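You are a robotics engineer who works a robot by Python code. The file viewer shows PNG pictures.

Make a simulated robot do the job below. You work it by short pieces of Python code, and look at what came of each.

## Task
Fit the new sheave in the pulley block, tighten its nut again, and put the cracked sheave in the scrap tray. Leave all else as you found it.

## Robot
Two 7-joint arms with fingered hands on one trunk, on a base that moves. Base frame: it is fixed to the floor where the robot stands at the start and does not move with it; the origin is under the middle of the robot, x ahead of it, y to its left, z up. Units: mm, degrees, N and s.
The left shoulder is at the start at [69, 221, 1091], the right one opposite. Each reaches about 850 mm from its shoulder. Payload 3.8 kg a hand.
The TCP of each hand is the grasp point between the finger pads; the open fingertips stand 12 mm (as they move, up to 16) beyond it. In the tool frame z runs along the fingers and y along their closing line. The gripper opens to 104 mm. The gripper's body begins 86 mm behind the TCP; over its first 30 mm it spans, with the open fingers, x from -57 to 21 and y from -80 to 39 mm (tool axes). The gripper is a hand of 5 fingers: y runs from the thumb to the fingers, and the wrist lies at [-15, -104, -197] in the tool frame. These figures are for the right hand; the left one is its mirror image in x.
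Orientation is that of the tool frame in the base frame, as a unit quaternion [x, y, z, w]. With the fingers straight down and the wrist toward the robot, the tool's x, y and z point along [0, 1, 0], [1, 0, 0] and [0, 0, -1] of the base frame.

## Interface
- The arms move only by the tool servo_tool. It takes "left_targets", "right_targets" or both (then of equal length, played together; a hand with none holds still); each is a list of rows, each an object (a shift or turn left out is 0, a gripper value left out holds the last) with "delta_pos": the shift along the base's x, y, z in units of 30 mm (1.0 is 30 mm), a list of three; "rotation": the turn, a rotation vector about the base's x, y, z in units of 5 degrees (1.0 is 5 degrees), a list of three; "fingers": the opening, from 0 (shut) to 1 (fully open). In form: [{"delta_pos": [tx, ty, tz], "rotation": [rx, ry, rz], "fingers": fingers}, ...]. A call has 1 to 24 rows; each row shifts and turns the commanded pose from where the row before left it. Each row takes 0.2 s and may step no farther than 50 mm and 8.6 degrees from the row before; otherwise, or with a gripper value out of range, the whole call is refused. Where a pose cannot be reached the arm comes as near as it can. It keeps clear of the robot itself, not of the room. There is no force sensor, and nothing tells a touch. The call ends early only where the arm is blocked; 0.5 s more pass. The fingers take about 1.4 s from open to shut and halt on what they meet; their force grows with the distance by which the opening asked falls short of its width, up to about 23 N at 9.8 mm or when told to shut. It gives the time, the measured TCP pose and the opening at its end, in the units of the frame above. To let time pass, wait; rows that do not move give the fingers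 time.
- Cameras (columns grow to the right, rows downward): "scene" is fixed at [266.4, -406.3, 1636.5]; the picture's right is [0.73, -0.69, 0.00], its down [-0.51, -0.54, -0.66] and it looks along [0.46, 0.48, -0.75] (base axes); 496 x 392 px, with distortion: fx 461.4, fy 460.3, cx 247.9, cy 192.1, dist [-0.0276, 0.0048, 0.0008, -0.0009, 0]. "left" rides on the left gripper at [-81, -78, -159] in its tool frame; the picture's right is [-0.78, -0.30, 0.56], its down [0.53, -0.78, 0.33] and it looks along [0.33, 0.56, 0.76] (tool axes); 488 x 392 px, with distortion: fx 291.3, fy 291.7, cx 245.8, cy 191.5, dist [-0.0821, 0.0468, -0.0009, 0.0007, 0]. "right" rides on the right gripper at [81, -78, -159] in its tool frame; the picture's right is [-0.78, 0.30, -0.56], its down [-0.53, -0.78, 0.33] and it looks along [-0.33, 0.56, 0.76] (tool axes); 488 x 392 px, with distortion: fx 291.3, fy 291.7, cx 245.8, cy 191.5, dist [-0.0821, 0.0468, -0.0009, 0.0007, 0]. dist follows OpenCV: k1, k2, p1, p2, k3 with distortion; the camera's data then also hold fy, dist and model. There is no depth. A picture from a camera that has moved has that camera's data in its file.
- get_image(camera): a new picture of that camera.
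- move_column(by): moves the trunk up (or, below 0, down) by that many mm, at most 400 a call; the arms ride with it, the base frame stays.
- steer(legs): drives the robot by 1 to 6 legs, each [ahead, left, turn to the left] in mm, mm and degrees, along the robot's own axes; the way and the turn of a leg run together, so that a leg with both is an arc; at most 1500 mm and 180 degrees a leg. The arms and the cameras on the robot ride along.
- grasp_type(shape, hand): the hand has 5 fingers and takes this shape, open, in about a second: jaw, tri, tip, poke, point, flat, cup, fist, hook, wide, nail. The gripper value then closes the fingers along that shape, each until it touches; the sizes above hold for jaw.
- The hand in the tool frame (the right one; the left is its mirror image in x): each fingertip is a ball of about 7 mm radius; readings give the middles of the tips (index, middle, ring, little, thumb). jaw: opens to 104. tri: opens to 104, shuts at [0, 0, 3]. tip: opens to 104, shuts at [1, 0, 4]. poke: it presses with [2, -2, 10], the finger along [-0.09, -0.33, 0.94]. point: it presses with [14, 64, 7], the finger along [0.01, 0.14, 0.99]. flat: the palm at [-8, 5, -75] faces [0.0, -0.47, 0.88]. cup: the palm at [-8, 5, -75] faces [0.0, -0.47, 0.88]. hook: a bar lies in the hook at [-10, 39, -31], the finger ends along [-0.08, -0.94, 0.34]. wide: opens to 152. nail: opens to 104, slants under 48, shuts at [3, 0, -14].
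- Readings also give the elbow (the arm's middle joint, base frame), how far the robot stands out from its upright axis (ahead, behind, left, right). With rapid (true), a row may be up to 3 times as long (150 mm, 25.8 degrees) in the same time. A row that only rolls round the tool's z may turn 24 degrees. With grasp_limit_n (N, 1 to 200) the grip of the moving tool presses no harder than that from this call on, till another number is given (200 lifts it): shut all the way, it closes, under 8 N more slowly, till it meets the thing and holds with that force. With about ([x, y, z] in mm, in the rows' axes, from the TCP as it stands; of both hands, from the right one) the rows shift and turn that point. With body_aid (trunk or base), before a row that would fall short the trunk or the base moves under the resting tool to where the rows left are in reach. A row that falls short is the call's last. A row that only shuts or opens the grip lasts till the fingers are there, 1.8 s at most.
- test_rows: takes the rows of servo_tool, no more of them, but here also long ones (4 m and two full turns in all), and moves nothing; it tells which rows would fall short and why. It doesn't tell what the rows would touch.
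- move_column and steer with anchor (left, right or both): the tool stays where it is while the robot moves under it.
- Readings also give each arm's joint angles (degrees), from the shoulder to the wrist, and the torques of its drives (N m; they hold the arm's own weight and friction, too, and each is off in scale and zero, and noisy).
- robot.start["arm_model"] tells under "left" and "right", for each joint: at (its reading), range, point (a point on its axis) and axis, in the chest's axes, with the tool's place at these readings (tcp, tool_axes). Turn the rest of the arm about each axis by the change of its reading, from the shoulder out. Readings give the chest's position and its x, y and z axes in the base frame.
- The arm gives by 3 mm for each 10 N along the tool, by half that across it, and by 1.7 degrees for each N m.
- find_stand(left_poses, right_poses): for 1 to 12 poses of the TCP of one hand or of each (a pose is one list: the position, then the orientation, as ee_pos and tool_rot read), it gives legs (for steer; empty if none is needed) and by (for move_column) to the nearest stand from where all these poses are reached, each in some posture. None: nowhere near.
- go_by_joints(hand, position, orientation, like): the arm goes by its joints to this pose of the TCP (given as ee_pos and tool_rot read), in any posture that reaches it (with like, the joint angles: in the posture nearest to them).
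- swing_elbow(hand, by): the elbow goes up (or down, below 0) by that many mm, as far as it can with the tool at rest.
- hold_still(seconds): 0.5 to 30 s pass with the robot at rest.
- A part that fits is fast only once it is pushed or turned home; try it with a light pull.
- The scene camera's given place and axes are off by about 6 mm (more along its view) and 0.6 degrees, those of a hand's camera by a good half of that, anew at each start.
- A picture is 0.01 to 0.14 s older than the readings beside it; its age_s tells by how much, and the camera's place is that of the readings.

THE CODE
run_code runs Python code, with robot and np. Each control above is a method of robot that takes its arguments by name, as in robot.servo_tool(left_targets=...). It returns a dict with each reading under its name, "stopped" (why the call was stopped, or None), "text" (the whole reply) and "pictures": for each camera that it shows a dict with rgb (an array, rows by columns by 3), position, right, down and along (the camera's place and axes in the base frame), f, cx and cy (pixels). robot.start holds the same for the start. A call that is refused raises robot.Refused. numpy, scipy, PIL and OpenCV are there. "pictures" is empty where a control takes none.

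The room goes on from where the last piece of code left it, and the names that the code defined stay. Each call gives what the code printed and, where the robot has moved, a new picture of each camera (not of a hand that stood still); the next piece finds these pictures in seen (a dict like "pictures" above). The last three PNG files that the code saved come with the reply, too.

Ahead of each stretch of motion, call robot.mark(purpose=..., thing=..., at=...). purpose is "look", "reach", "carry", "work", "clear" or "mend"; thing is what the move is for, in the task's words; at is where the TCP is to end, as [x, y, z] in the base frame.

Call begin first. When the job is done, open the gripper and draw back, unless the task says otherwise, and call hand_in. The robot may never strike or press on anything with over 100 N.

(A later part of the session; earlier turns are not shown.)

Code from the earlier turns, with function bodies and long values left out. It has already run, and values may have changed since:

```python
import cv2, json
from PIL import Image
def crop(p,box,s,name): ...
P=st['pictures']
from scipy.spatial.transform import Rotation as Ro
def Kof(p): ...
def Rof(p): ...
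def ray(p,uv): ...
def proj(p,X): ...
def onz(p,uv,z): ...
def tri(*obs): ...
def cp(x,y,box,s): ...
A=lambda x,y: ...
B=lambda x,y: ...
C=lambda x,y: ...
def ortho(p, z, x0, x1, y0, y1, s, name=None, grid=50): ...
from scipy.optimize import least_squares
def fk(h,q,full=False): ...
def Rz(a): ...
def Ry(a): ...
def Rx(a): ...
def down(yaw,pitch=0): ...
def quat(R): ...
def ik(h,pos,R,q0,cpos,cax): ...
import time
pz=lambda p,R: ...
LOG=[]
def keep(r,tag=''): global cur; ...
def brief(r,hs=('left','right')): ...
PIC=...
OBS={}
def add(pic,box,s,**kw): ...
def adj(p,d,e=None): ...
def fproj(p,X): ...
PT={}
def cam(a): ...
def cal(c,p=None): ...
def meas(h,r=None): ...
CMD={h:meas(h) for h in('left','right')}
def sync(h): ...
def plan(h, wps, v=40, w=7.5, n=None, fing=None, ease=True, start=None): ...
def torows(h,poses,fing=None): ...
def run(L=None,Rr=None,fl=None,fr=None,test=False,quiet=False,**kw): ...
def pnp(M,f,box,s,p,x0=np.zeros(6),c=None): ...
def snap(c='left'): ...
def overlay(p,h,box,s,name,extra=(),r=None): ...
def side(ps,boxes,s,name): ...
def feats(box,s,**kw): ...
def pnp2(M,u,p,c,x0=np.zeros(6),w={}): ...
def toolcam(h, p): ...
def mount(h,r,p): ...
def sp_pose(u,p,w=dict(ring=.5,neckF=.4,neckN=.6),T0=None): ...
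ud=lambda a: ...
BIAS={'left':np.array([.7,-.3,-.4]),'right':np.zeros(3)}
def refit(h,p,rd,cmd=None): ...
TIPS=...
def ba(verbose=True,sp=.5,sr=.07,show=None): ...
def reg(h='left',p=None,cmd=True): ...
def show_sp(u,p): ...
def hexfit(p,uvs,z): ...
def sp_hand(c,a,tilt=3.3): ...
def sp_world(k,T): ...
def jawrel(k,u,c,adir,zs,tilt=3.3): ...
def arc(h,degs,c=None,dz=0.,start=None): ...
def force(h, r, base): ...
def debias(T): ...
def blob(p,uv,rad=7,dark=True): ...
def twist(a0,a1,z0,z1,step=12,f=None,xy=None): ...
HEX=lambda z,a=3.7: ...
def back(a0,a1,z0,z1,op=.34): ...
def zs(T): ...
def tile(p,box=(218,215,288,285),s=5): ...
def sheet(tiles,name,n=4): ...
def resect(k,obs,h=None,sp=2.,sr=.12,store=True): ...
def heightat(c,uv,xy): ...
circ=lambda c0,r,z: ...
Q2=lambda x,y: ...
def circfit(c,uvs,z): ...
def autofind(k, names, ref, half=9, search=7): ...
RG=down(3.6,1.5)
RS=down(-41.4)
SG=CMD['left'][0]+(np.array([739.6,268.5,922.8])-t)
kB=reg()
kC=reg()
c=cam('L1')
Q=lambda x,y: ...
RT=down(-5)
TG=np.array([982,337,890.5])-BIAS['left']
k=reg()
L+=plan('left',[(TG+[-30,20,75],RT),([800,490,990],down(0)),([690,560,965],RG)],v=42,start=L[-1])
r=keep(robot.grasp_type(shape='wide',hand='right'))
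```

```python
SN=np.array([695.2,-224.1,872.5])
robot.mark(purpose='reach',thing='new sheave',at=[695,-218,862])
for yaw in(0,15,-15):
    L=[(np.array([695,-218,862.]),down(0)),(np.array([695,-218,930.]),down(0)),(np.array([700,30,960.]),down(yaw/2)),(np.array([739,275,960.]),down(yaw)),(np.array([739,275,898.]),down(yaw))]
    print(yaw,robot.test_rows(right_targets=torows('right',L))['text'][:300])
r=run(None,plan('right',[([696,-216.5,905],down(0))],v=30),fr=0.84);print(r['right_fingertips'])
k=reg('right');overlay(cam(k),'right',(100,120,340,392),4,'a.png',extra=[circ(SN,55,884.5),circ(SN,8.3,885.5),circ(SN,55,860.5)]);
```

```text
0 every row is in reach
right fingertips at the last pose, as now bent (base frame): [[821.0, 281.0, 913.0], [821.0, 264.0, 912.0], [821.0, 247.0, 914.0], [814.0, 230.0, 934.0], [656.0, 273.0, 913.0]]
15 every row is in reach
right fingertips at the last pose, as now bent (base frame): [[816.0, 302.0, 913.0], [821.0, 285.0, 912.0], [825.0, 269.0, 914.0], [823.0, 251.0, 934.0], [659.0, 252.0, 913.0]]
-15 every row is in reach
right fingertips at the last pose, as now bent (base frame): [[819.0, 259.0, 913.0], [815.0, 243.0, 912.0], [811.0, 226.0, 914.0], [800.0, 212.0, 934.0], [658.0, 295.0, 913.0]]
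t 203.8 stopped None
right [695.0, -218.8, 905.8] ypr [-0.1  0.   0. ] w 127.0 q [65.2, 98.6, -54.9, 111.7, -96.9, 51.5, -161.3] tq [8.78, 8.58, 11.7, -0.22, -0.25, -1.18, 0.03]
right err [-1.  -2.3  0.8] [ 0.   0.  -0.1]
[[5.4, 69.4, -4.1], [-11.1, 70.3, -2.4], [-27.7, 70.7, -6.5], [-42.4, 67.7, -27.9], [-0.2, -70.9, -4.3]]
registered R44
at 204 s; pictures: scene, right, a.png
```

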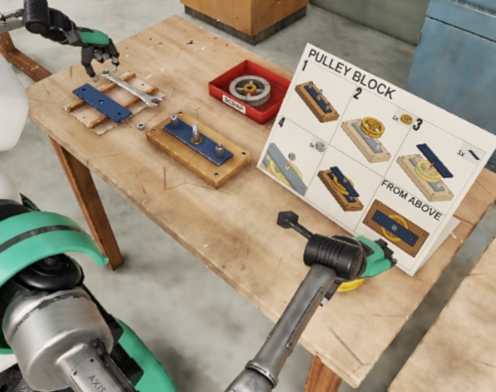

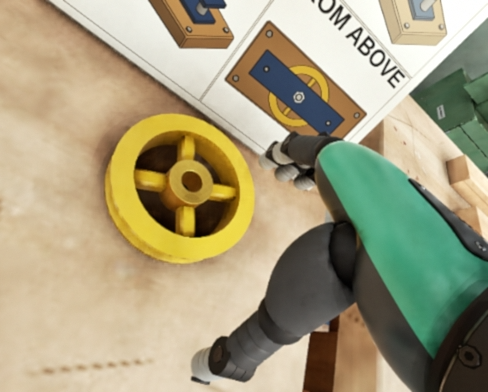

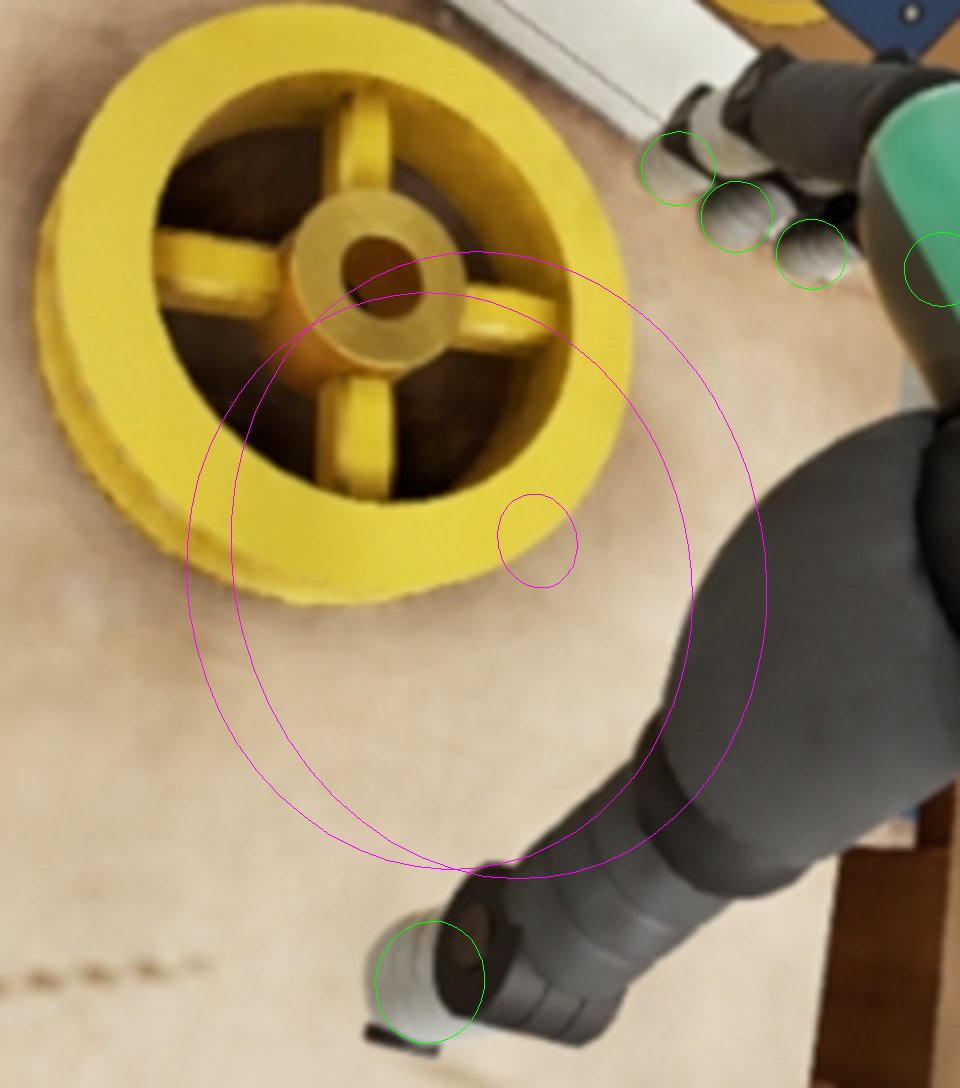

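```python
a=ortho(cam('R21'),860,580,860,-340,-100,2.8,None,grid=20);b=ortho(cam(k),860,580,860,-340,-100,2.8,None,grid=20)
Image.fromarray(np.hstack([a,b])).save('a.png')
s2=snap('right');side([seen['right'],s2],[(0,0,488,392)]*2,1,'b.png')
crop(snap('scene'),(260,190,420,350),6,'c.png')
print(LOG[-1][1]['text'])
```

```text
time_s: 203.8
left_ee_pos: [690.6, 563.5, 969.5]
left_tool_rot: [0.683, 0.73, 0.013, 0.008]
left_width: 40.6
left_shape: tip
left_fingertips: [[0.3, 27.7, 4.5], [9.0, -3.9, -48.1], [25.5, -6.9, -54.8], [36.0, -8.5, -61.9], [0.2, -28.4, 2.3]]
left_joint angles: [121.9, 89.3, -97.1, 125.6, 72.2, -71.2, 42.5]
left_joint torques: [5.13, -2.86, 10.01, 0.28, -0.45, 0.44, 0.07]
left_elbow: [304.9, 737.6, 1100.3]
right_ee_pos: [695.0, -218.8, 905.8]
right_tool_rot: [0.708, 0.707, 0.0, 0.0]
right_width: 127.0
right_shape: wide
right_fingertips: [[5.4, 69.4, -4.1], [-11.1, 70.3, -2.4], [-27.7, 70.7, -6.5], [-42.4, 67.7, -27.9], [-0.2, -70.9, -4.3]]
right_joint angles: [65.2, 98.6, -54.9, 111.7, -96.9, 51.5, -161.3]
right_joint torques: [8.78, 8.58, 11.7, -0.22, -0.25, -1.18, 0.03]
right_elbow: [267.2, -287.5, 1117.6]
right joints allow a turn about the tool's z of: [90.0, 0.0]
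trunk travel left (down, up): [-176.0, 280.0]
robot x, y, heading: [207.2, 228.1, -0.3]
stands out: [577.0, 346.0, 579.0, 575.0]
chest position: [234.1, 225.2, 1100.1]
chest axes: [[0.9789, 0.0006, -0.2045], [-0.0006, 1.0, 0.0001], [0.2045, 0.0001, 0.9789]]
at 204 s; pictures: a.png, b.png, c.png
```

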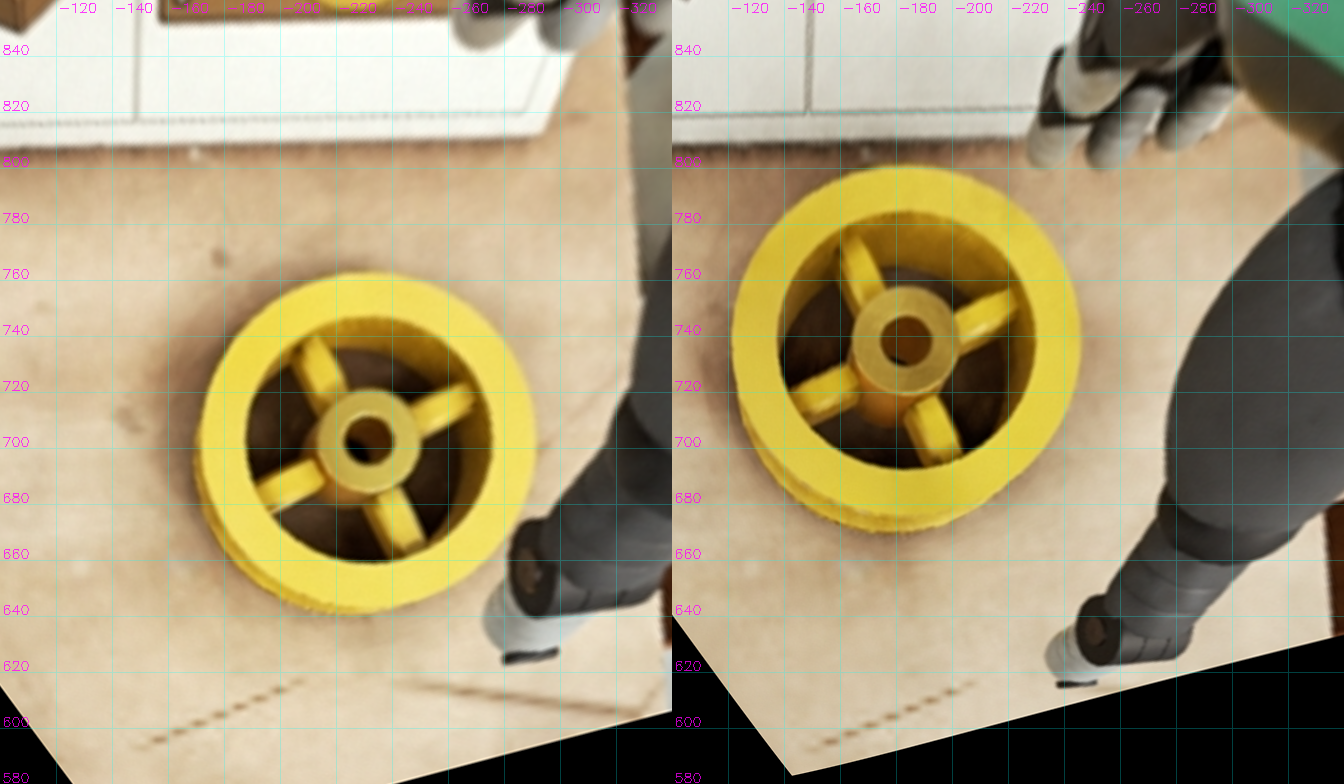

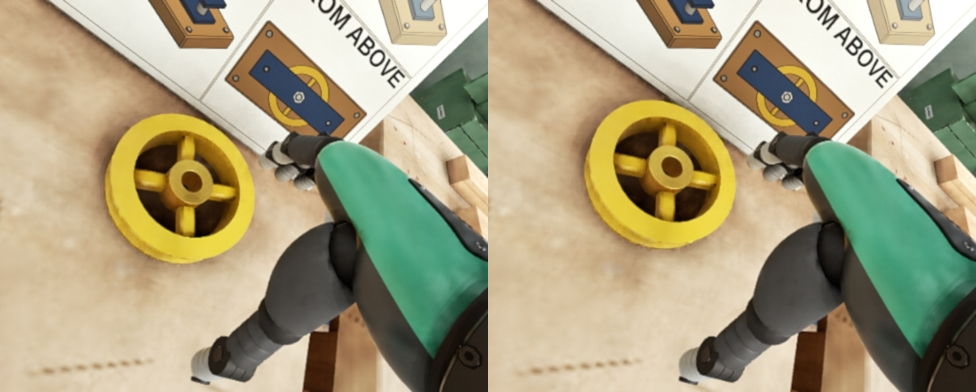

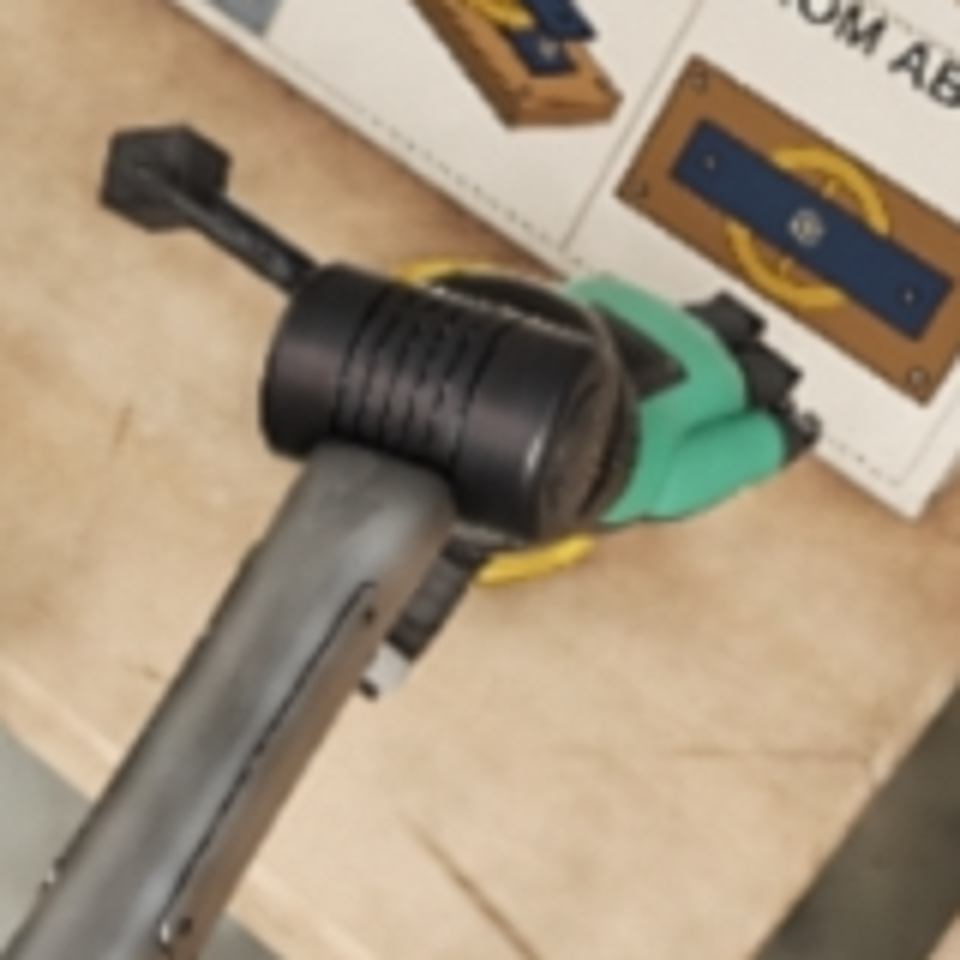

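```python
def fitsheave(c,z=884.8):
    # outer and inner edge of the yellow top face
    g=c['rgb'].astype(float);m=((g[...,0]-g[...,2]>105)&(g[...,1]>120)).astype('u1');return m
k1=reg('right');time.sleep(1.0);k2=reg('right')
print(np.abs(PIC[k1][1]['rgb'].astype(float)-PIC[k2][1]['rgb']).mean())
a=ortho(cam(k1),884.8,660,840,-260,-80,3.8,None,grid=10);b=ortho(cam(k2),884.8,660,840,-260,-80,3.8,None,grid=10)
Image.fromarray(np.hstack([a,b])).save('a.png')
crop(cam(k2),(85,85,265,260),6,'b.png')
```

```text
registered R45
registered R46
7.672254865060778
at 204 s; pictures: a.png, b.png
```

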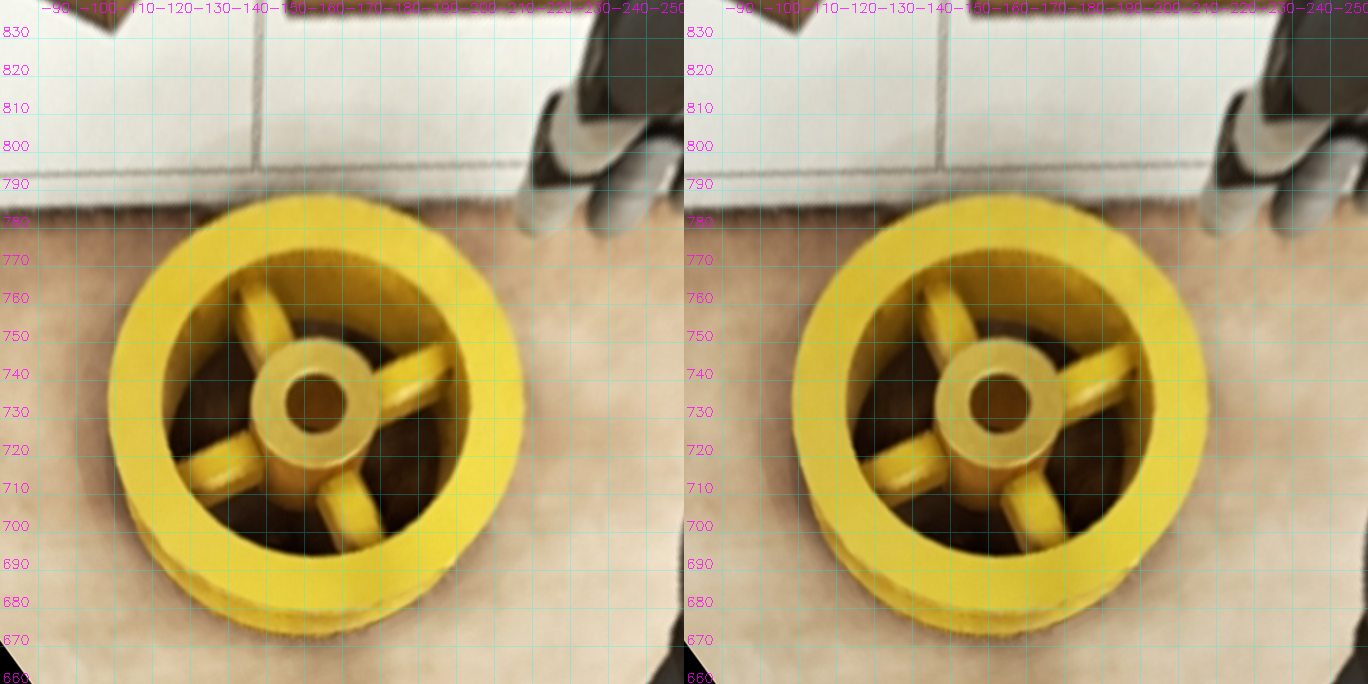

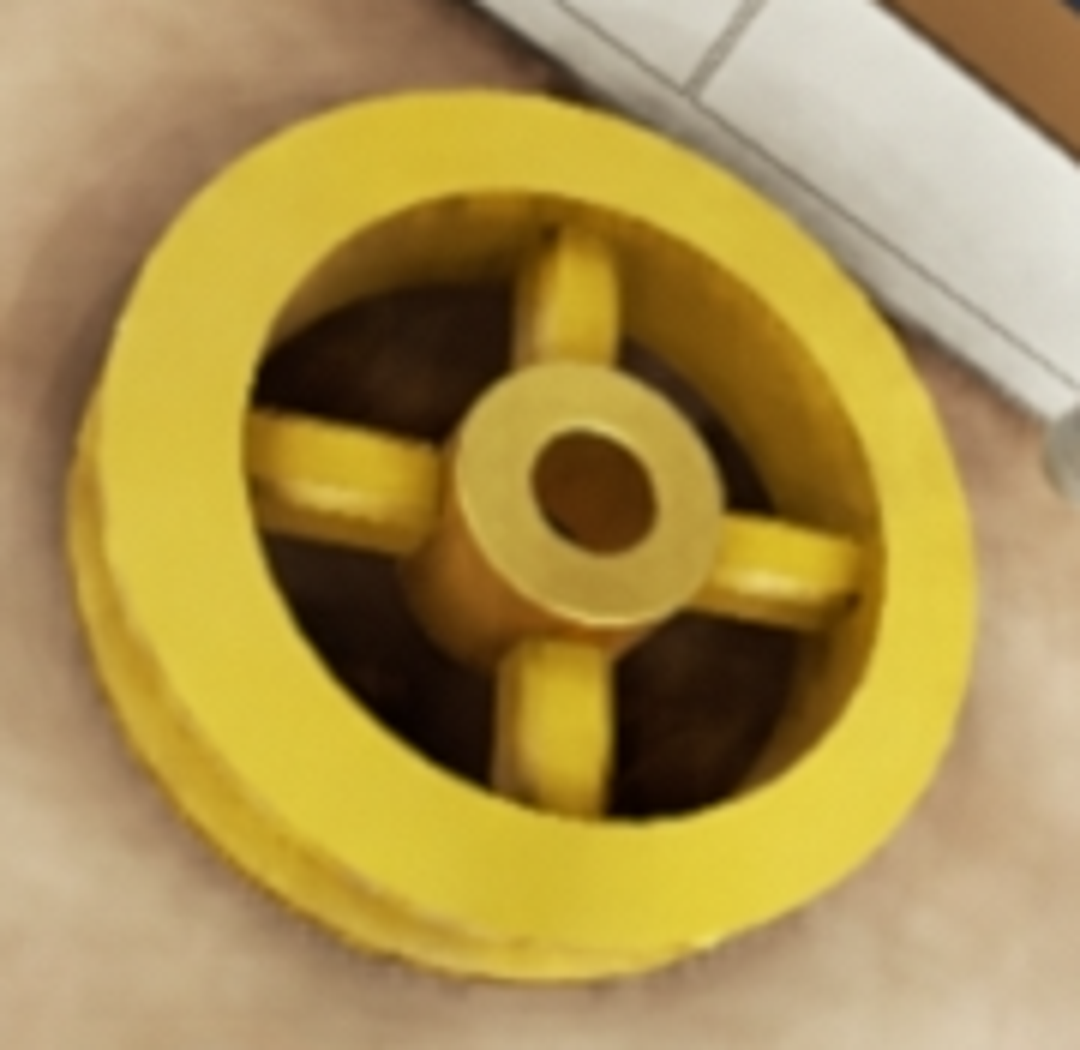

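```python
c=cam(k2);Q=lambda x,y:cp(x,y,(85,85),6)
cb,rb=circfit(c,[Q(*v) for v in [(585,427),(656,500),(605,554),(531,480)]],885.5);ci,ri=circfit(c,[Q(*v) for v in [(500,189),(884,560),(625,824),(243,450),(760,290),(330,670),(830,735),(320,265)]],884.8);print(cb,rb,ci,ri)
BIAS['right']=PIC[k2][1]['tcp'][0]-CMD['right'][0];print(BIAS['right'])
aS=-40;RN=down(aS);SN=np.r_[(cb+ci)/2,874.];NG=SN+6*RN[:,0]-BIAS['right']
robot.mark(purpose='reach',thing='new sheave',at=NG.tolist())
L=plan('right',[(NG+[-6,-8,36],down(-34)),(NG+[0,0,26],RN)],v=20,w=6.5)
run(None,L+[(NG,RN)],test=True)
r=run(None,L,fr=0.85);print(r['right_fingertips'])
k=reg('right');overlay(cam(k),'right',(120,130,340,392),4,'a.png',extra=[circ(SN,55,884.5),circ(SN,8.3,885.5)]);
```

```text
[ 733.6 -162.8] 8.055414707410778 [ 734.3 -163.2] 40.64795737044671
[-0.7 -0.7  0.4]
every row is in reach
right fingertips at the last pose, as now bent (base frame): [[796.0, -199.0, 878.0], [786.0, -213.0, 877.0], [775.0, -226.0, 881.0], [763.0, -235.0, 902.0], [684.0, -113.0, 879.0]]
t 206.0 stopped None
right [739.4, -159.2, 899.4] ypr [-39.8   0.2   0.5] w 129.9 q [67.6, 74.1, -51.0, 113.2, -131.4, 88.2, -106.8] tq [13.64, 6.2, 11.23, 1.51, -0.85, -0.47, -0.02]
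right err [ 0.9 -1.5 -0.2] [ 0.5 -0.2  0.2]
[[6.2, 70.8, -4.6], [-11.2, 72.1, -4.1], [-28.1, 72.9, -7.2], [-42.4, 67.7, -27.9], [-0.3, -72.1, -6.9]]
registered R47
at 206 s; pictures: scene, right, a.png
```

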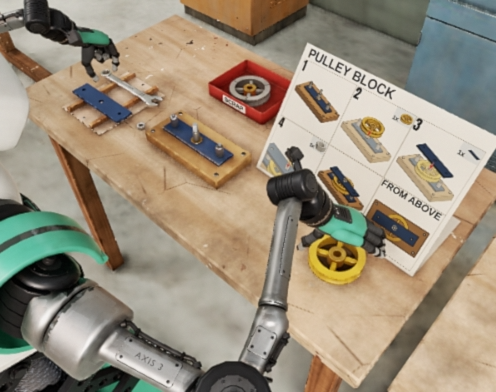

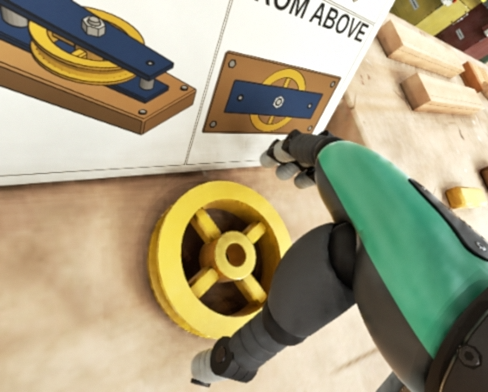

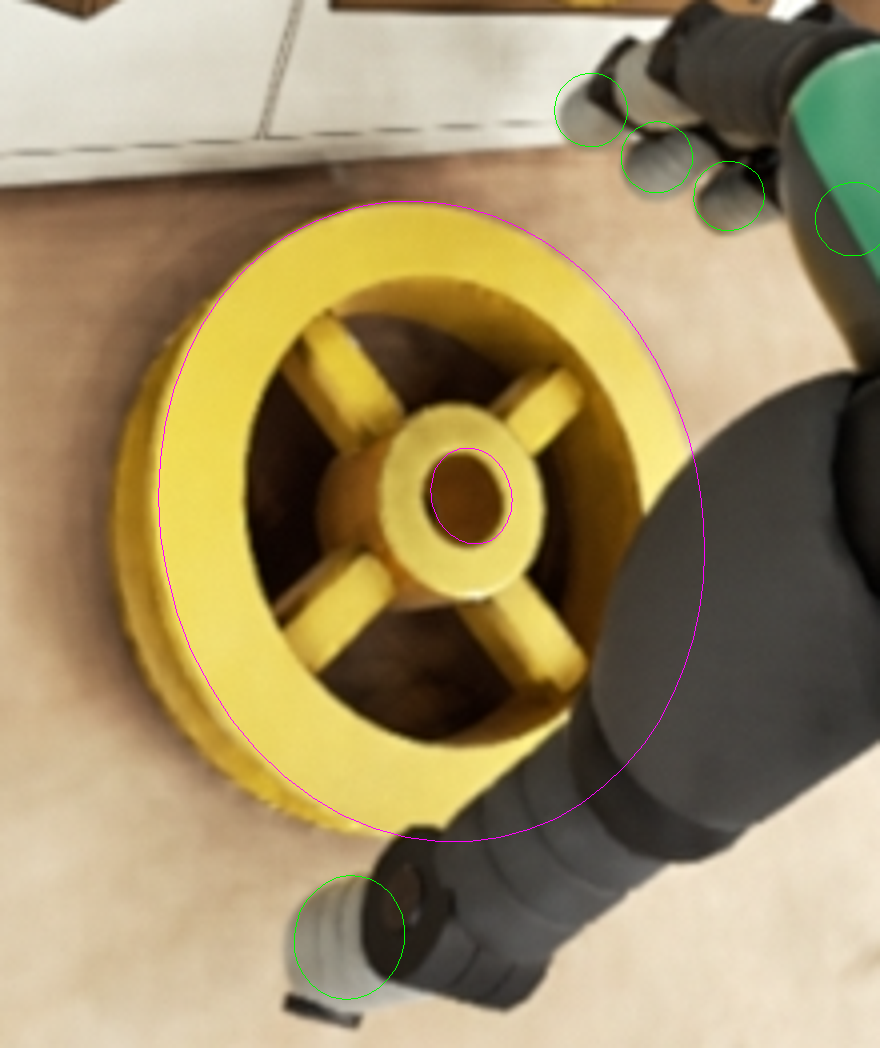

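```python
r=run(None,plan('right',[(NG+[0,0,-1],RN)],n=4),fr=0.82,quiet=True);print(r['right_ee_pos'],r['right_fingertips'])
r=run(None,[CMD['right']]*3,fr=0.0,grasp_limit_n=18);print(r['right_fingertips'])
kA=reg('right');base=cur
robot.mark(purpose='carry',thing='new sheave',at=[739,274,911])
r=run(None,[(NG+[-d*.3,0,d],RN) for d in (2,7,14,22)]);print(r['right_fingertips'],force('right',r,base))
kB=reg('right');side([cam(kA),cam(kB)],[(130,130,330,380)]*2,4,'a.png')
```

```text
[738.7, -158.6, 871.6] [[5.6, 69.1, -2.7], [-11.1, 70.2, -2.0], [-27.8, 70.2, -5.9], [-43.1, 65.3, -25.9], [-0.1, -68.7, -4.4]]
t 208.8 stopped None
right [738.0, -156.9, 874.1] ypr [-39.6   0.3   0.4] w 107.4 q [64.9, 74.3, -52.5, 113.1, -133.2, 85.1, -105.0] tq [12.95, 6.94, 10.43, 0.65, -1.1, -0.36, -0.02]
right err [-0.5  0.8  1.5] [ 0.5 -0.   0.4]
[[6.2, 61.0, 0.6], [-10.0, 61.2, 3.0], [-27.6, 56.8, -0.1], [-43.9, 54.9, -17.8], [-0.6, -60.6, 1.2]]
registered R48
t 210.2 stopped None
right [732.1, -158.2, 896.4] ypr [-39.7   0.    0. ] w 106.6 q [66.7, 75.3, -51.0, 114.8, -131.3, 88.0, -106.1] tq [16.02, 6.78, 13.32, 1.54, -1.3, -0.45, 0.05]
right err [ 0.2 -0.5  0.8] [0.  0.  0.3]
[[6.1, 60.6, 2.2], [-10.0, 61.2, 3.0], [-27.3, 57.8, 0.6], [-43.9, 54.9, -17.8], [-0.7, -60.0, 1.2]] [-2.3  1.5  7.5]
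registered R49
at 210 s; pictures: scene, right, a.png
```

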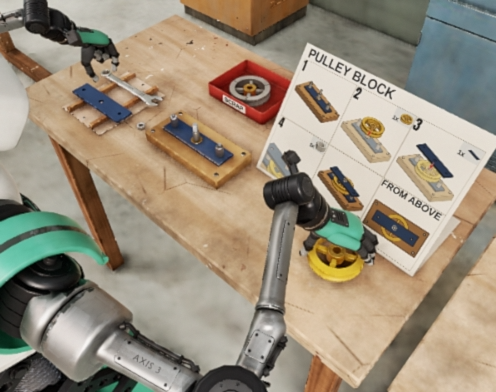

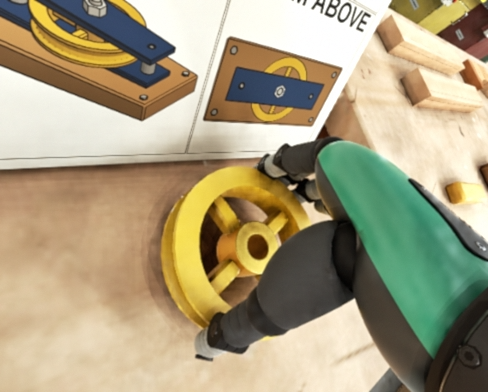

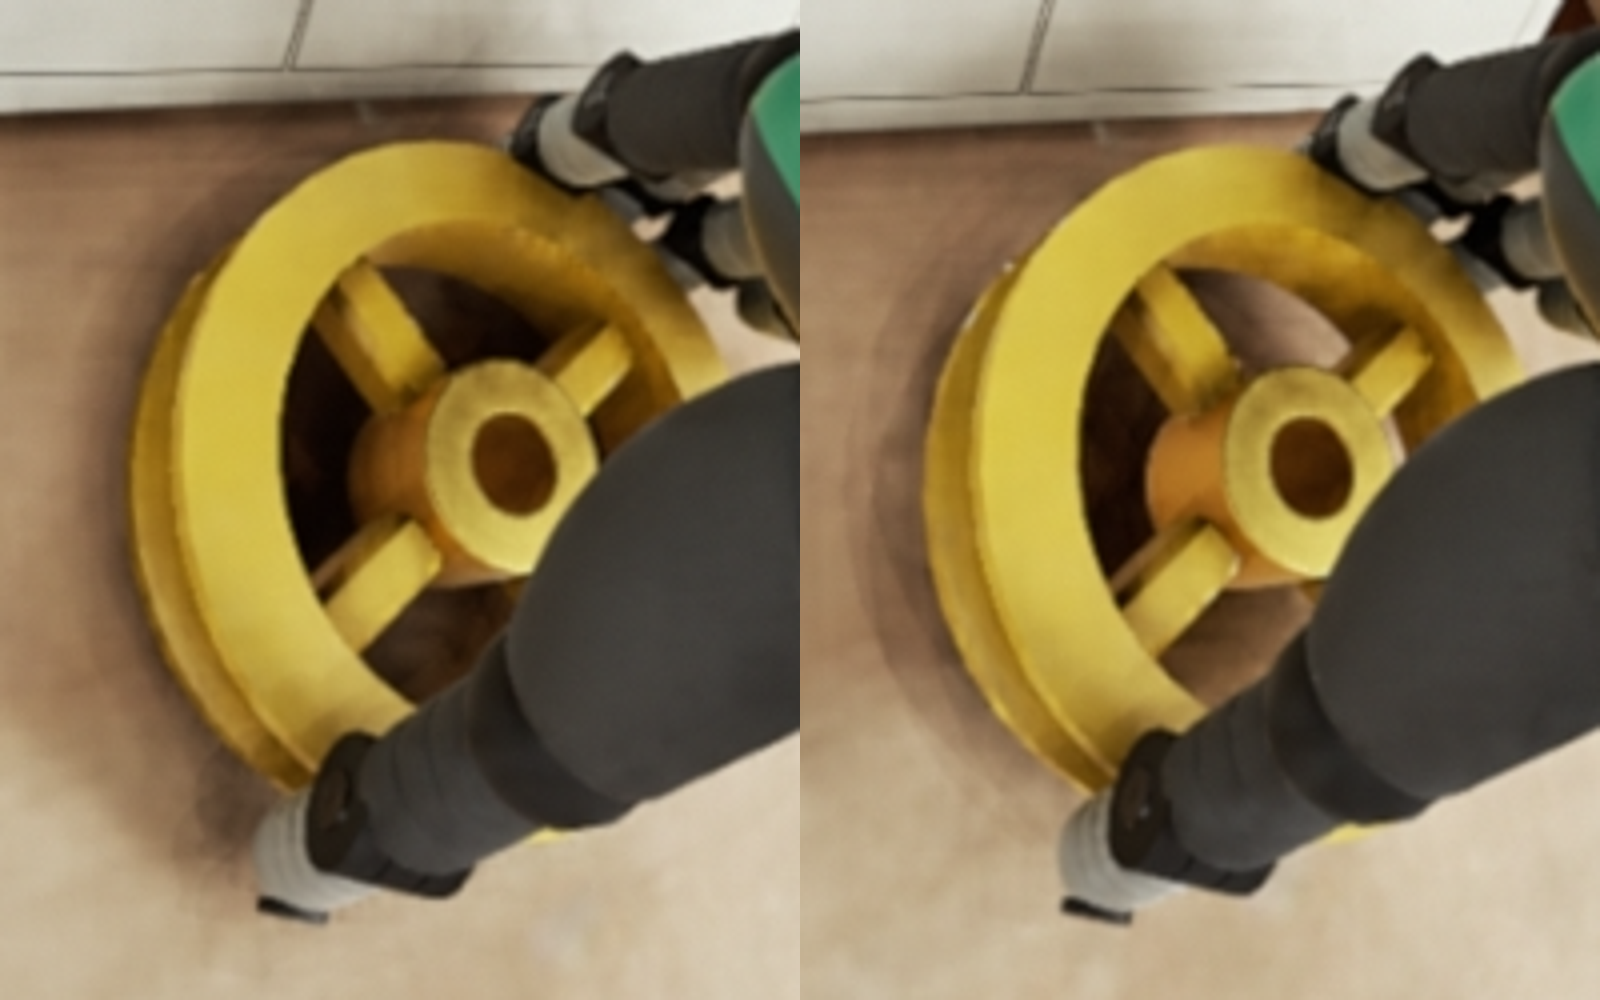

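```python
from scipy.ndimage import map_coordinates,gaussian_filter
def edgefit(c,curves,x0,make,ranges=(4,2.5,1.5),mask=None,prior=None):
    # curves: list of (pts Nx3 in model frame); make(x)->(t,R)
    im=gaussian_filter(c['rgb'].astype(float),(0.5,0.5,0));x=np.array(x0,float)
    Xm=np.vstack([cu[0] for cu in curves]);Tm=np.vstack([cu[1] for cu in curves])
    for rg in ranges:
        t,R=make(x);u=fproj(c,Xm@R.T+t);tn=fproj(c,(Xm+.1*Tm)@R.T+t)-u;n=np.c_[-tn[:,1],tn[:,0]];n/=np.linalg.norm(n,axis=1)[:,None]
        ss=np.arange(-rg-.5,rg+.51,.25);pp=u[:,None]+n[:,None]*ss[None,:,None]
        v=np.stack([map_coordinates(im[...,ch],[pp[...,1],pp[...,0]],order=3,mode='nearest',prefilter=True) for ch in range(3)],-1)
        g=np.linalg.norm(v[:,4:]-v[:,:-4],axis=-1);s2=ss[2:-2];j=g.argmax(1);gm=g.max(1)
        ok=(gm>12)&(j>0)&(j<len(s2)-1)&(u[:,0]>3)&(u[:,0]<c['rgb'].shape[1]-4)&(u[:,1]>3)&(u[:,1]<388)
        if mask is not None: ok&=mask(u)
        tg=u+n*s2[j][:,None]
        def f(x):
            t,R=make(x);e=((fproj(c,Xm[ok]@R.T+t)-tg[ok])*n[ok]).sum(1)
            return e if prior is None else np.r_[e,prior(x)]
        s=least_squares(f,x,loss='cauchy',f_scale=.4);x=s.x
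    return x,int(ok.sum()),float(np.median(np.abs(s.fun)))
def ring(r,z,n=60):
    a=np.linspace(0,2*np.pi,n,endpoint=False);return np.c_[r*np.cos(a),r*np.sin(a),np.full(n,z)],np.c_[-np.sin(a),np.cos(a),np.zeros(n)]
SHC=[ring(55,0,90),ring(40.5,0,90),ring(17,1,40),ring(8.1,1,30)]
def handmask(c):
    g=c['rgb'].astype(float);m=(g[...,0]-g[...,2]>60).astype('u1');m=cv2.dilate(m,np.ones((5,5),'u1'))
    dark=((g.max(-1)-g.min(-1)<25)).astype('u1');dark=cv2.morphologyEx(dark,cv2.MORPH_OPEN,np.ones((9,9),'u1'));dark[:,:190]=0;dark[:160]=0
    dark[170:320,150:255]&=0;dark=cv2.dilate(dark,np.ones((7,7),'u1'))
    return lambda u:(m[np.clip(u[:,1].astype(int),0,391),np.clip(u[:,0].astype(int),0,487)]>0)&(dark[np.clip(u[:,1].astype(int),0,391),np.clip(u[:,0].astype(int),0,487)]==0)
mk=lambda x:(x[:3],Ro.from_rotvec(np.radians([x[3],x[4],0])).as_matrix())
def shfit(k,c0,show=None):
    c=cam(k);x,n,e=edgefit(c,SHC,np.r_[c0,0,0],mk,mask=handmask(c));t,R=mk(x)
    tc=toolcam('right',c);Rt=Rof(c).T@Rof(tc);pt=c['position']-Rt@tc['position']
    print(k,'top centre',t,'tilt',x[3:],n,round(e,2),'in tool',Rt.T@(t-pt),'axis in tool',np.round(Rt.T@R[:,2],3).tolist())
    if show:overlay(c,None,(130,130,330,380),4,show,extra=[cu[0]@R.T+t for cu in SHC])
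    return Rt.T@(t-pt),Rt.T@R[:,2],t,R
shfit('R46',[734,-163,884.8]);shfit('R47',[734,-163,884.8]);shfit('R48',[734,-163,884.8],'a.png');SH=shfit('R49',[728,-163,906],'b.png')
```

```text
R46 top centre [ 734.3 -163.1  884. ] tilt [ 0.  -0.5] 243 0.26 in tool [54.1 38.9 21.4] axis in tool [-0.001, -0.008, -1.0]
R47 top centre [ 733.8 -162.2  883.6] tilt [ 0.  -0.4] 199 0.24 in tool [-5.8 -1.2 16.1] axis in tool [-0.0, -0.005, -1.0]
R48 top centre [ 734.4 -162.3  883.7] tilt [-0.9 -0.4] 137 0.28 in tool [ -5.5  -0.1 -10.1] axis in tool [0.013, -0.019, -1.0]
R49 top centre [ 727.7 -163.2  904.7] tilt [-1.5 -1.7] 140 0.34 in tool [-6.1 -0.  -8.6] axis in tool [0.001, -0.039, -0.999]
at 210 s; pictures: a.png, b.png
```

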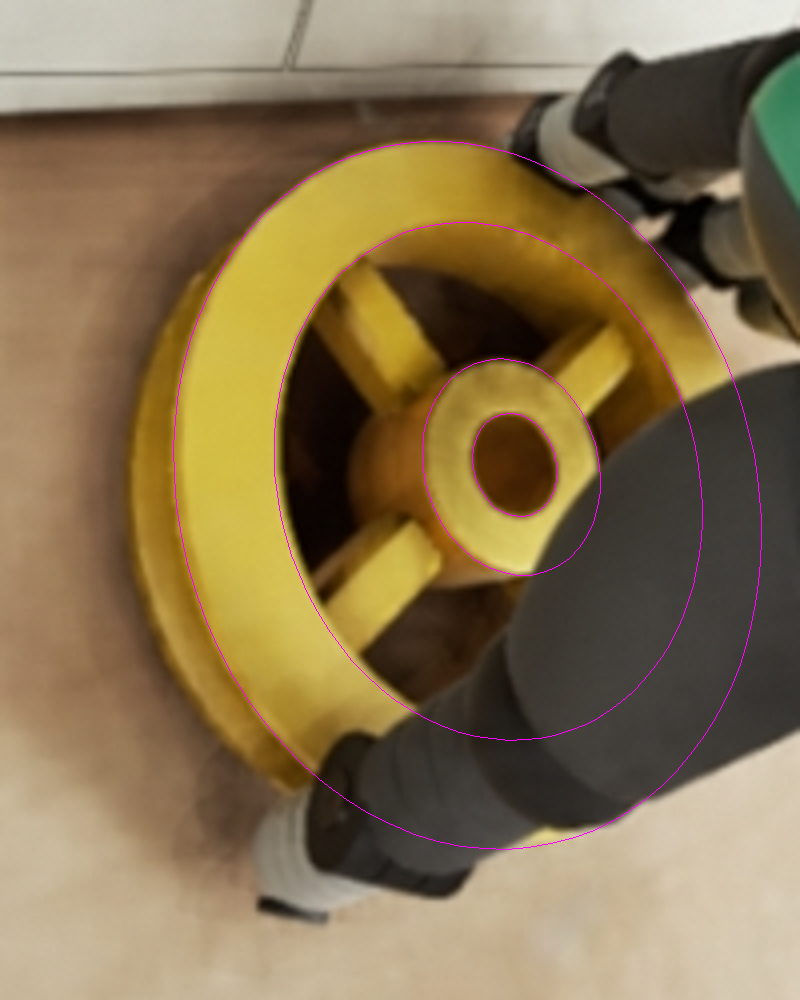

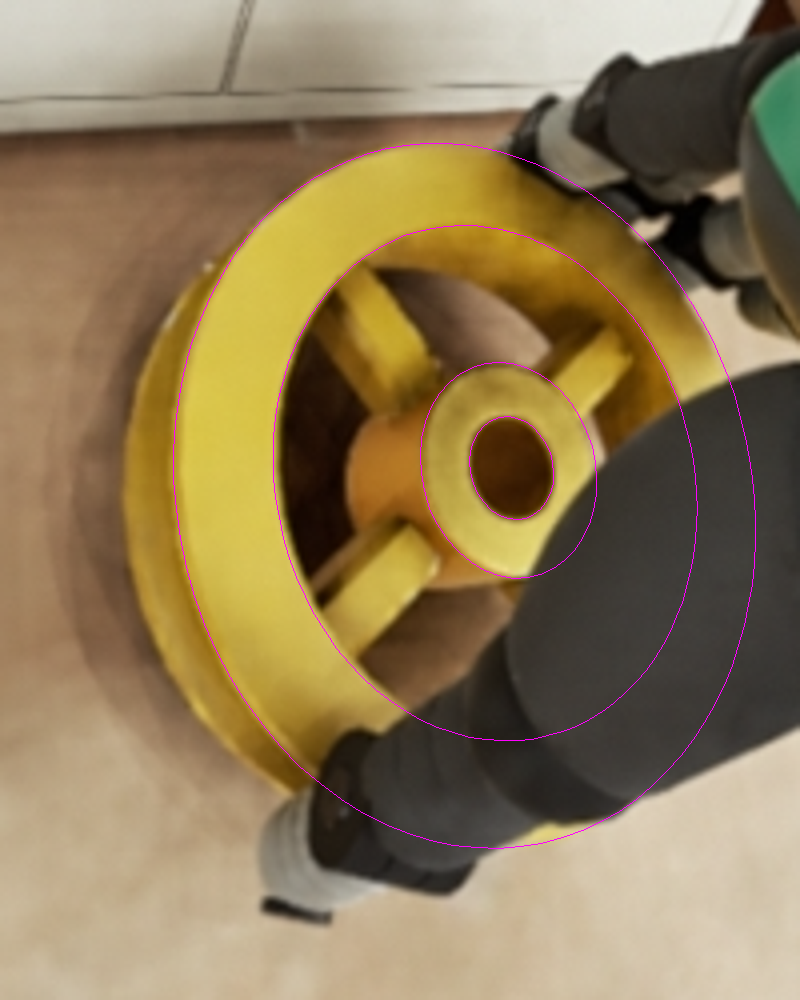

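```python
RA=down(-12);cT=np.array([-5.8,0,-9.3])
AXW=np.array([739.4,268.7])
HV=np.r_[AXW,977.]-RA@cT-BIAS['right']
L=plan('right',[([722,-110,935],down(-37)),([725,90,982],down(-22)),(HV+[-2,-25,8],RA),(HV,RA)],v=28,w=4)
run(None,L,test=True)
r=run(None,L);print(r['right_fingertips'])
k=reg('right');SH=shfit(k,np.r_[AXW,977],'a.png');crop(cam(k),(0,100,300,392),4,'b.png')
```

```text
every row is in reach
right fingertips at the last pose, as now bent (base frame): [[801.0, 268.0, 966.0], [799.0, 251.0, 965.0], [791.0, 237.0, 967.0], [786.0, 221.0, 986.0], [682.0, 287.0, 967.0]]
t 214.2 stopped None
right [740.4, 275.9, 968.0] ypr [-11.6   0.1  -0.1] w 50.6 q [102.9, 13.1, -79.2, 95.1, -125.6, 101.2, -93.5] tq [20.24, 0.49, 10.95, 1.0, -0.78, -0.15, 0.04]
right err [-0.9  0.9  0.7] [-0.1  0.1  0.4]
[[5.2, 51.9, 5.3], [-11.2, 15.4, 4.1], [-27.7, 22.1, 1.1], [-42.9, 43.1, -13.0], [-0.1, -27.6, 2.8]]
registered R50
R50 top centre [737.  269.4 979.8] tilt [ 2.3 -3.2] 15 0.05 in tool [ -6.2  -2.2 -12.1] axis in tool [-0.052, -0.048, -0.998]
at 214 s; pictures: scene, right, a.png, b.png
```

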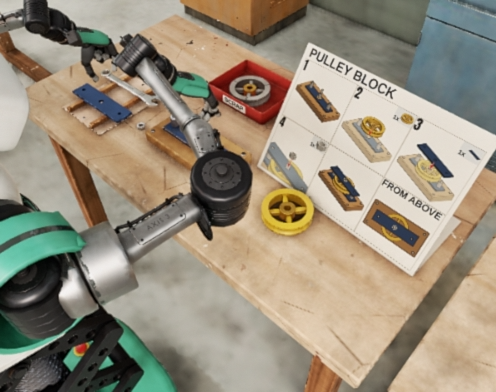

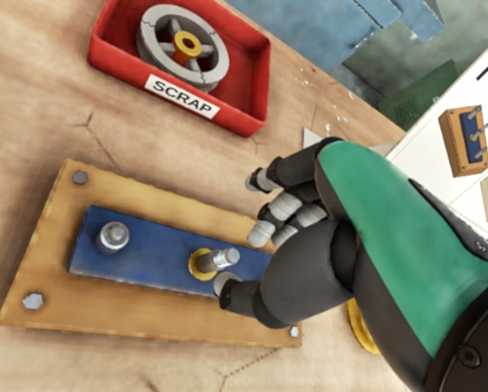

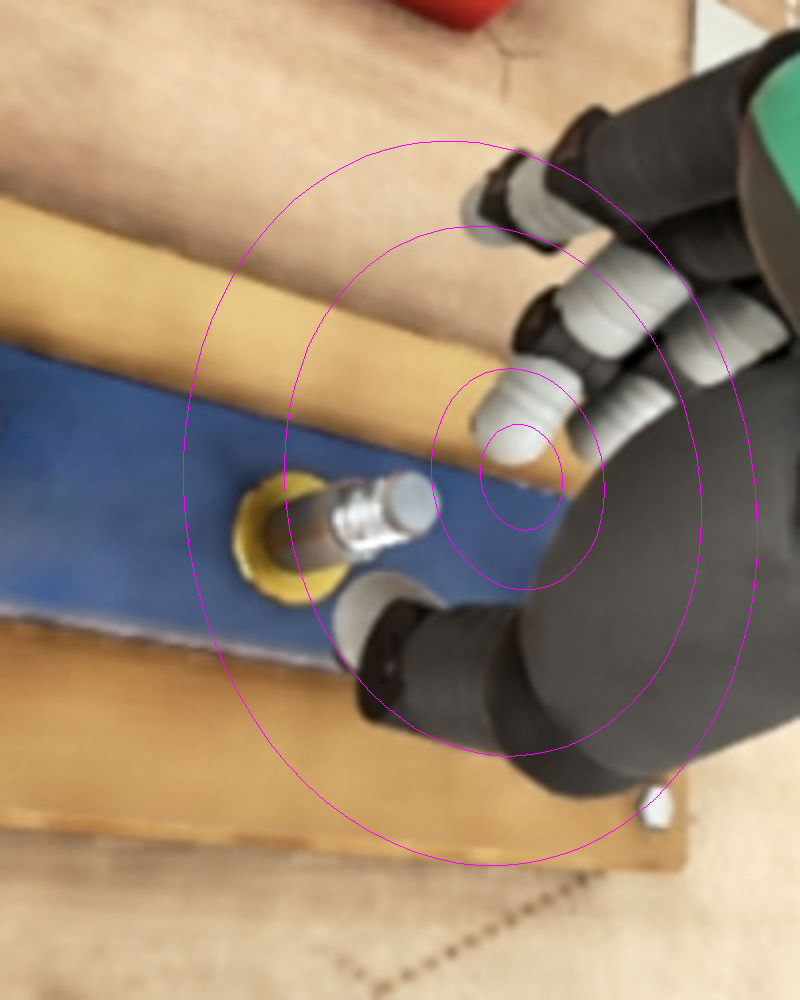

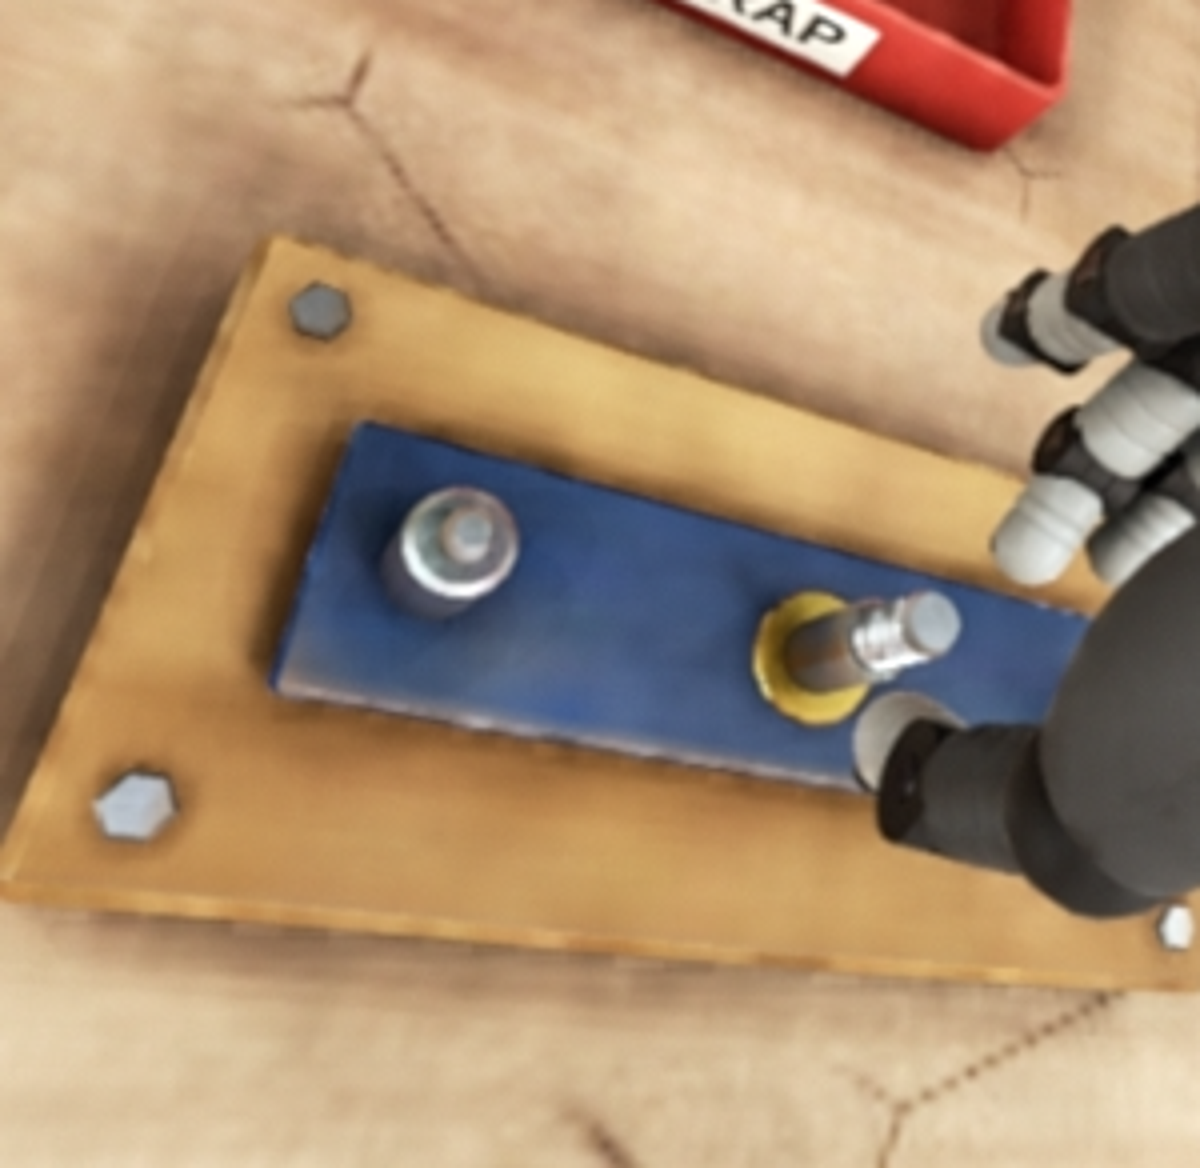

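```python
add('R50',(0,100),4,sFL=(321,310),sNL=(137,805),Y1=(349,99),Y2=(1028,175),Y3=(903,1109),sNR=(1177,927),labTR=(880,35),labBR=(846,77),stud=(930,622),pinL=(470,529))
add('L29',(150,60),4,stud=(403,770));add('L38',(150,140),5,stud=(484,552),pinR=(712,68),Y1=(137,1005),sNR=(1135,25))
add('L33',(0,0),1,stud=tuple(fproj(cam('L33'),[739.5,268.7,945.6])[0]));OBS['stud'].pop('L33')
TIPS+=[('right',(5.4,69.4,-4.1),cp(678,166,(100,120),4)),('right',(-11.1,70.3,-2.4),cp(737,216,(100,120),4)),('right',(-27.7,70.7,-6.5),cp(812,253,(100,120),4)),('right',(-11.2,15.4,4.1),cp(1034,543,(0,100),4))]
ba(show=['nut','hL','hR','Y1','stud','shv','railA'],sp=.7)
ss=[snap('scene')['rgb'].astype(float) for i in range(3)];ps=dict(P['scene']);ps['rgb']=np.mean(ss,0).astype('u1');cs=cal('scene',ps)
x,n,e=edgefit(cs,SHC,[715,0,884,0,0],lambda x:(np.r_[x[:2],884],np.eye(3)),ranges=(7,4,2),prior=lambda x:1e-3*x[2:]);print(x,n,e)
ortho(cs,884,630,810,-90,90,5,'a.png',grid=10);
c1,c2=cam('R46'),cam('R47')
a=ortho(c1,878,690,780,-208,-118,7.5,None,grid=10);b=ortho(c2,878,690,780,-208,-118,7.5,None,grid=10);Image.fromarray(np.hstack([a,b])).save('b.png')
```

```text
scene [1.13, 1.96, -0.13, 0.25, -0.08, -0.53] sd [2.29, 2.34, 2.17, 0.13, 0.12, 0.1]
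left [2.24, -3.2, 0.14, 0.26, -0.15, -0.09] sd [0.47, 0.44, 0.64, 0.09, 0.1, 0.08]
right [-0.33, -0.45, 3.77, 0.24, 0.04, 0.13] sd [0.7, 0.6, 0.86, 0.12, 0.13, 0.1]
S 0 rms 0.34 [('pFR', [0.3, -0.9]), ('trNR', [-0.1, -1.1]), ('jawF', [-0.6, 1.1])]
L0 [0.04, -0.05, -0.2, 0.01, -0.04, -0.01] rms 0.35 [('four', [-1.0, 0.4])]
R0 [-0.12, -0.15, -0.06, 0.02, -0.0, 0.0] rms 0.14 []
L1 [-0.63, 0.19, 0.18, 0.02, 0.02, 0.01] rms 0.24 []
R1 [-0.49, -0.03, -0.3, 0.04, 0.02, 0.01] rms 0.46 [('trNR', [1.0, 0.1]), ('four', [0.2, 1.5])]
L2 [0.07, -0.44, 0.24, -0.0, -0.02, 0.04] rms 0.36 []
L3 [-0.19, -0.62, -0.33, -0.01, -0.02, -0.01] rms 0.37 [('Y6', [-0.2, -0.8])]
L4 [0.12, 0.13, 0.53, -0.02, 0.02, -0.01] rms 0.30 []
L5 [0.58, 0.16, 0.25, -0.01, 0.02, 0.0] rms 0.43 [('rackFR', [-1.3, 0.0])]
L7 [0.26, -0.13, 0.08, -0.01, -0.0, 0.0] rms 0.21 []
L8 [-0.7, -0.27, -1.16, 0.03, -0.05, -0.07] rms 0.29 []
L13 [0.43, 0.37, -0.18, -0.0, 0.02, 0.02] rms 0.22 []
L15 [0.36, 0.36, -0.02, 0.06, -0.01, 0.0] rms 0.50 [('Y1', [0.3, 1.4])]
L16 [-0.14, 0.31, 0.17, -0.01, 0.02, 0.02] rms 0.39 [('Y2', [-1.1, -0.2])]
L17 [-0.12, 0.17, -0.08, -0.0, -0.01, -0.02] rms 0.23 []
L20 [-0.09, 0.04, -0.49, 0.02, 0.01, 0.02] rms 0.15 []
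R21 [0.54, -0.27, 0.34, -0.02, -0.04, 0.0] rms 0.13 []
L29 [-0.13, 0.42, 0.59, 0.01, 0.05, -0.01] rms 0.22 []
L38 [0.08, -0.2, 0.19, -0.04, 0.01, -0.01] rms 0.32 []
R50 [0.08, 0.02, 0.09, -0.0, 0.0, -0.01] rms 0.24 []
{'hR': [744.6, 191.0, 932.1, 0.8], 'hL': [734.6, 346.6, 931.8, 0.8], 'Y1': [841.0, 396.7, 859.7, 0.8], 'shv': [695.7, -223.2, 883.2, 1.8], 'railA': [811.9, 538.7, 878.1, 1.8], 'nut': [739.5, 269.0, 941.8, 0.9], 'stud': [740.0, 268.8, 944.6, 0.8]}
[717.8  -5.6   0.    0.    0. ] 125 0.8058272665474678
at 216 s; pictures: a.png, b.png
```

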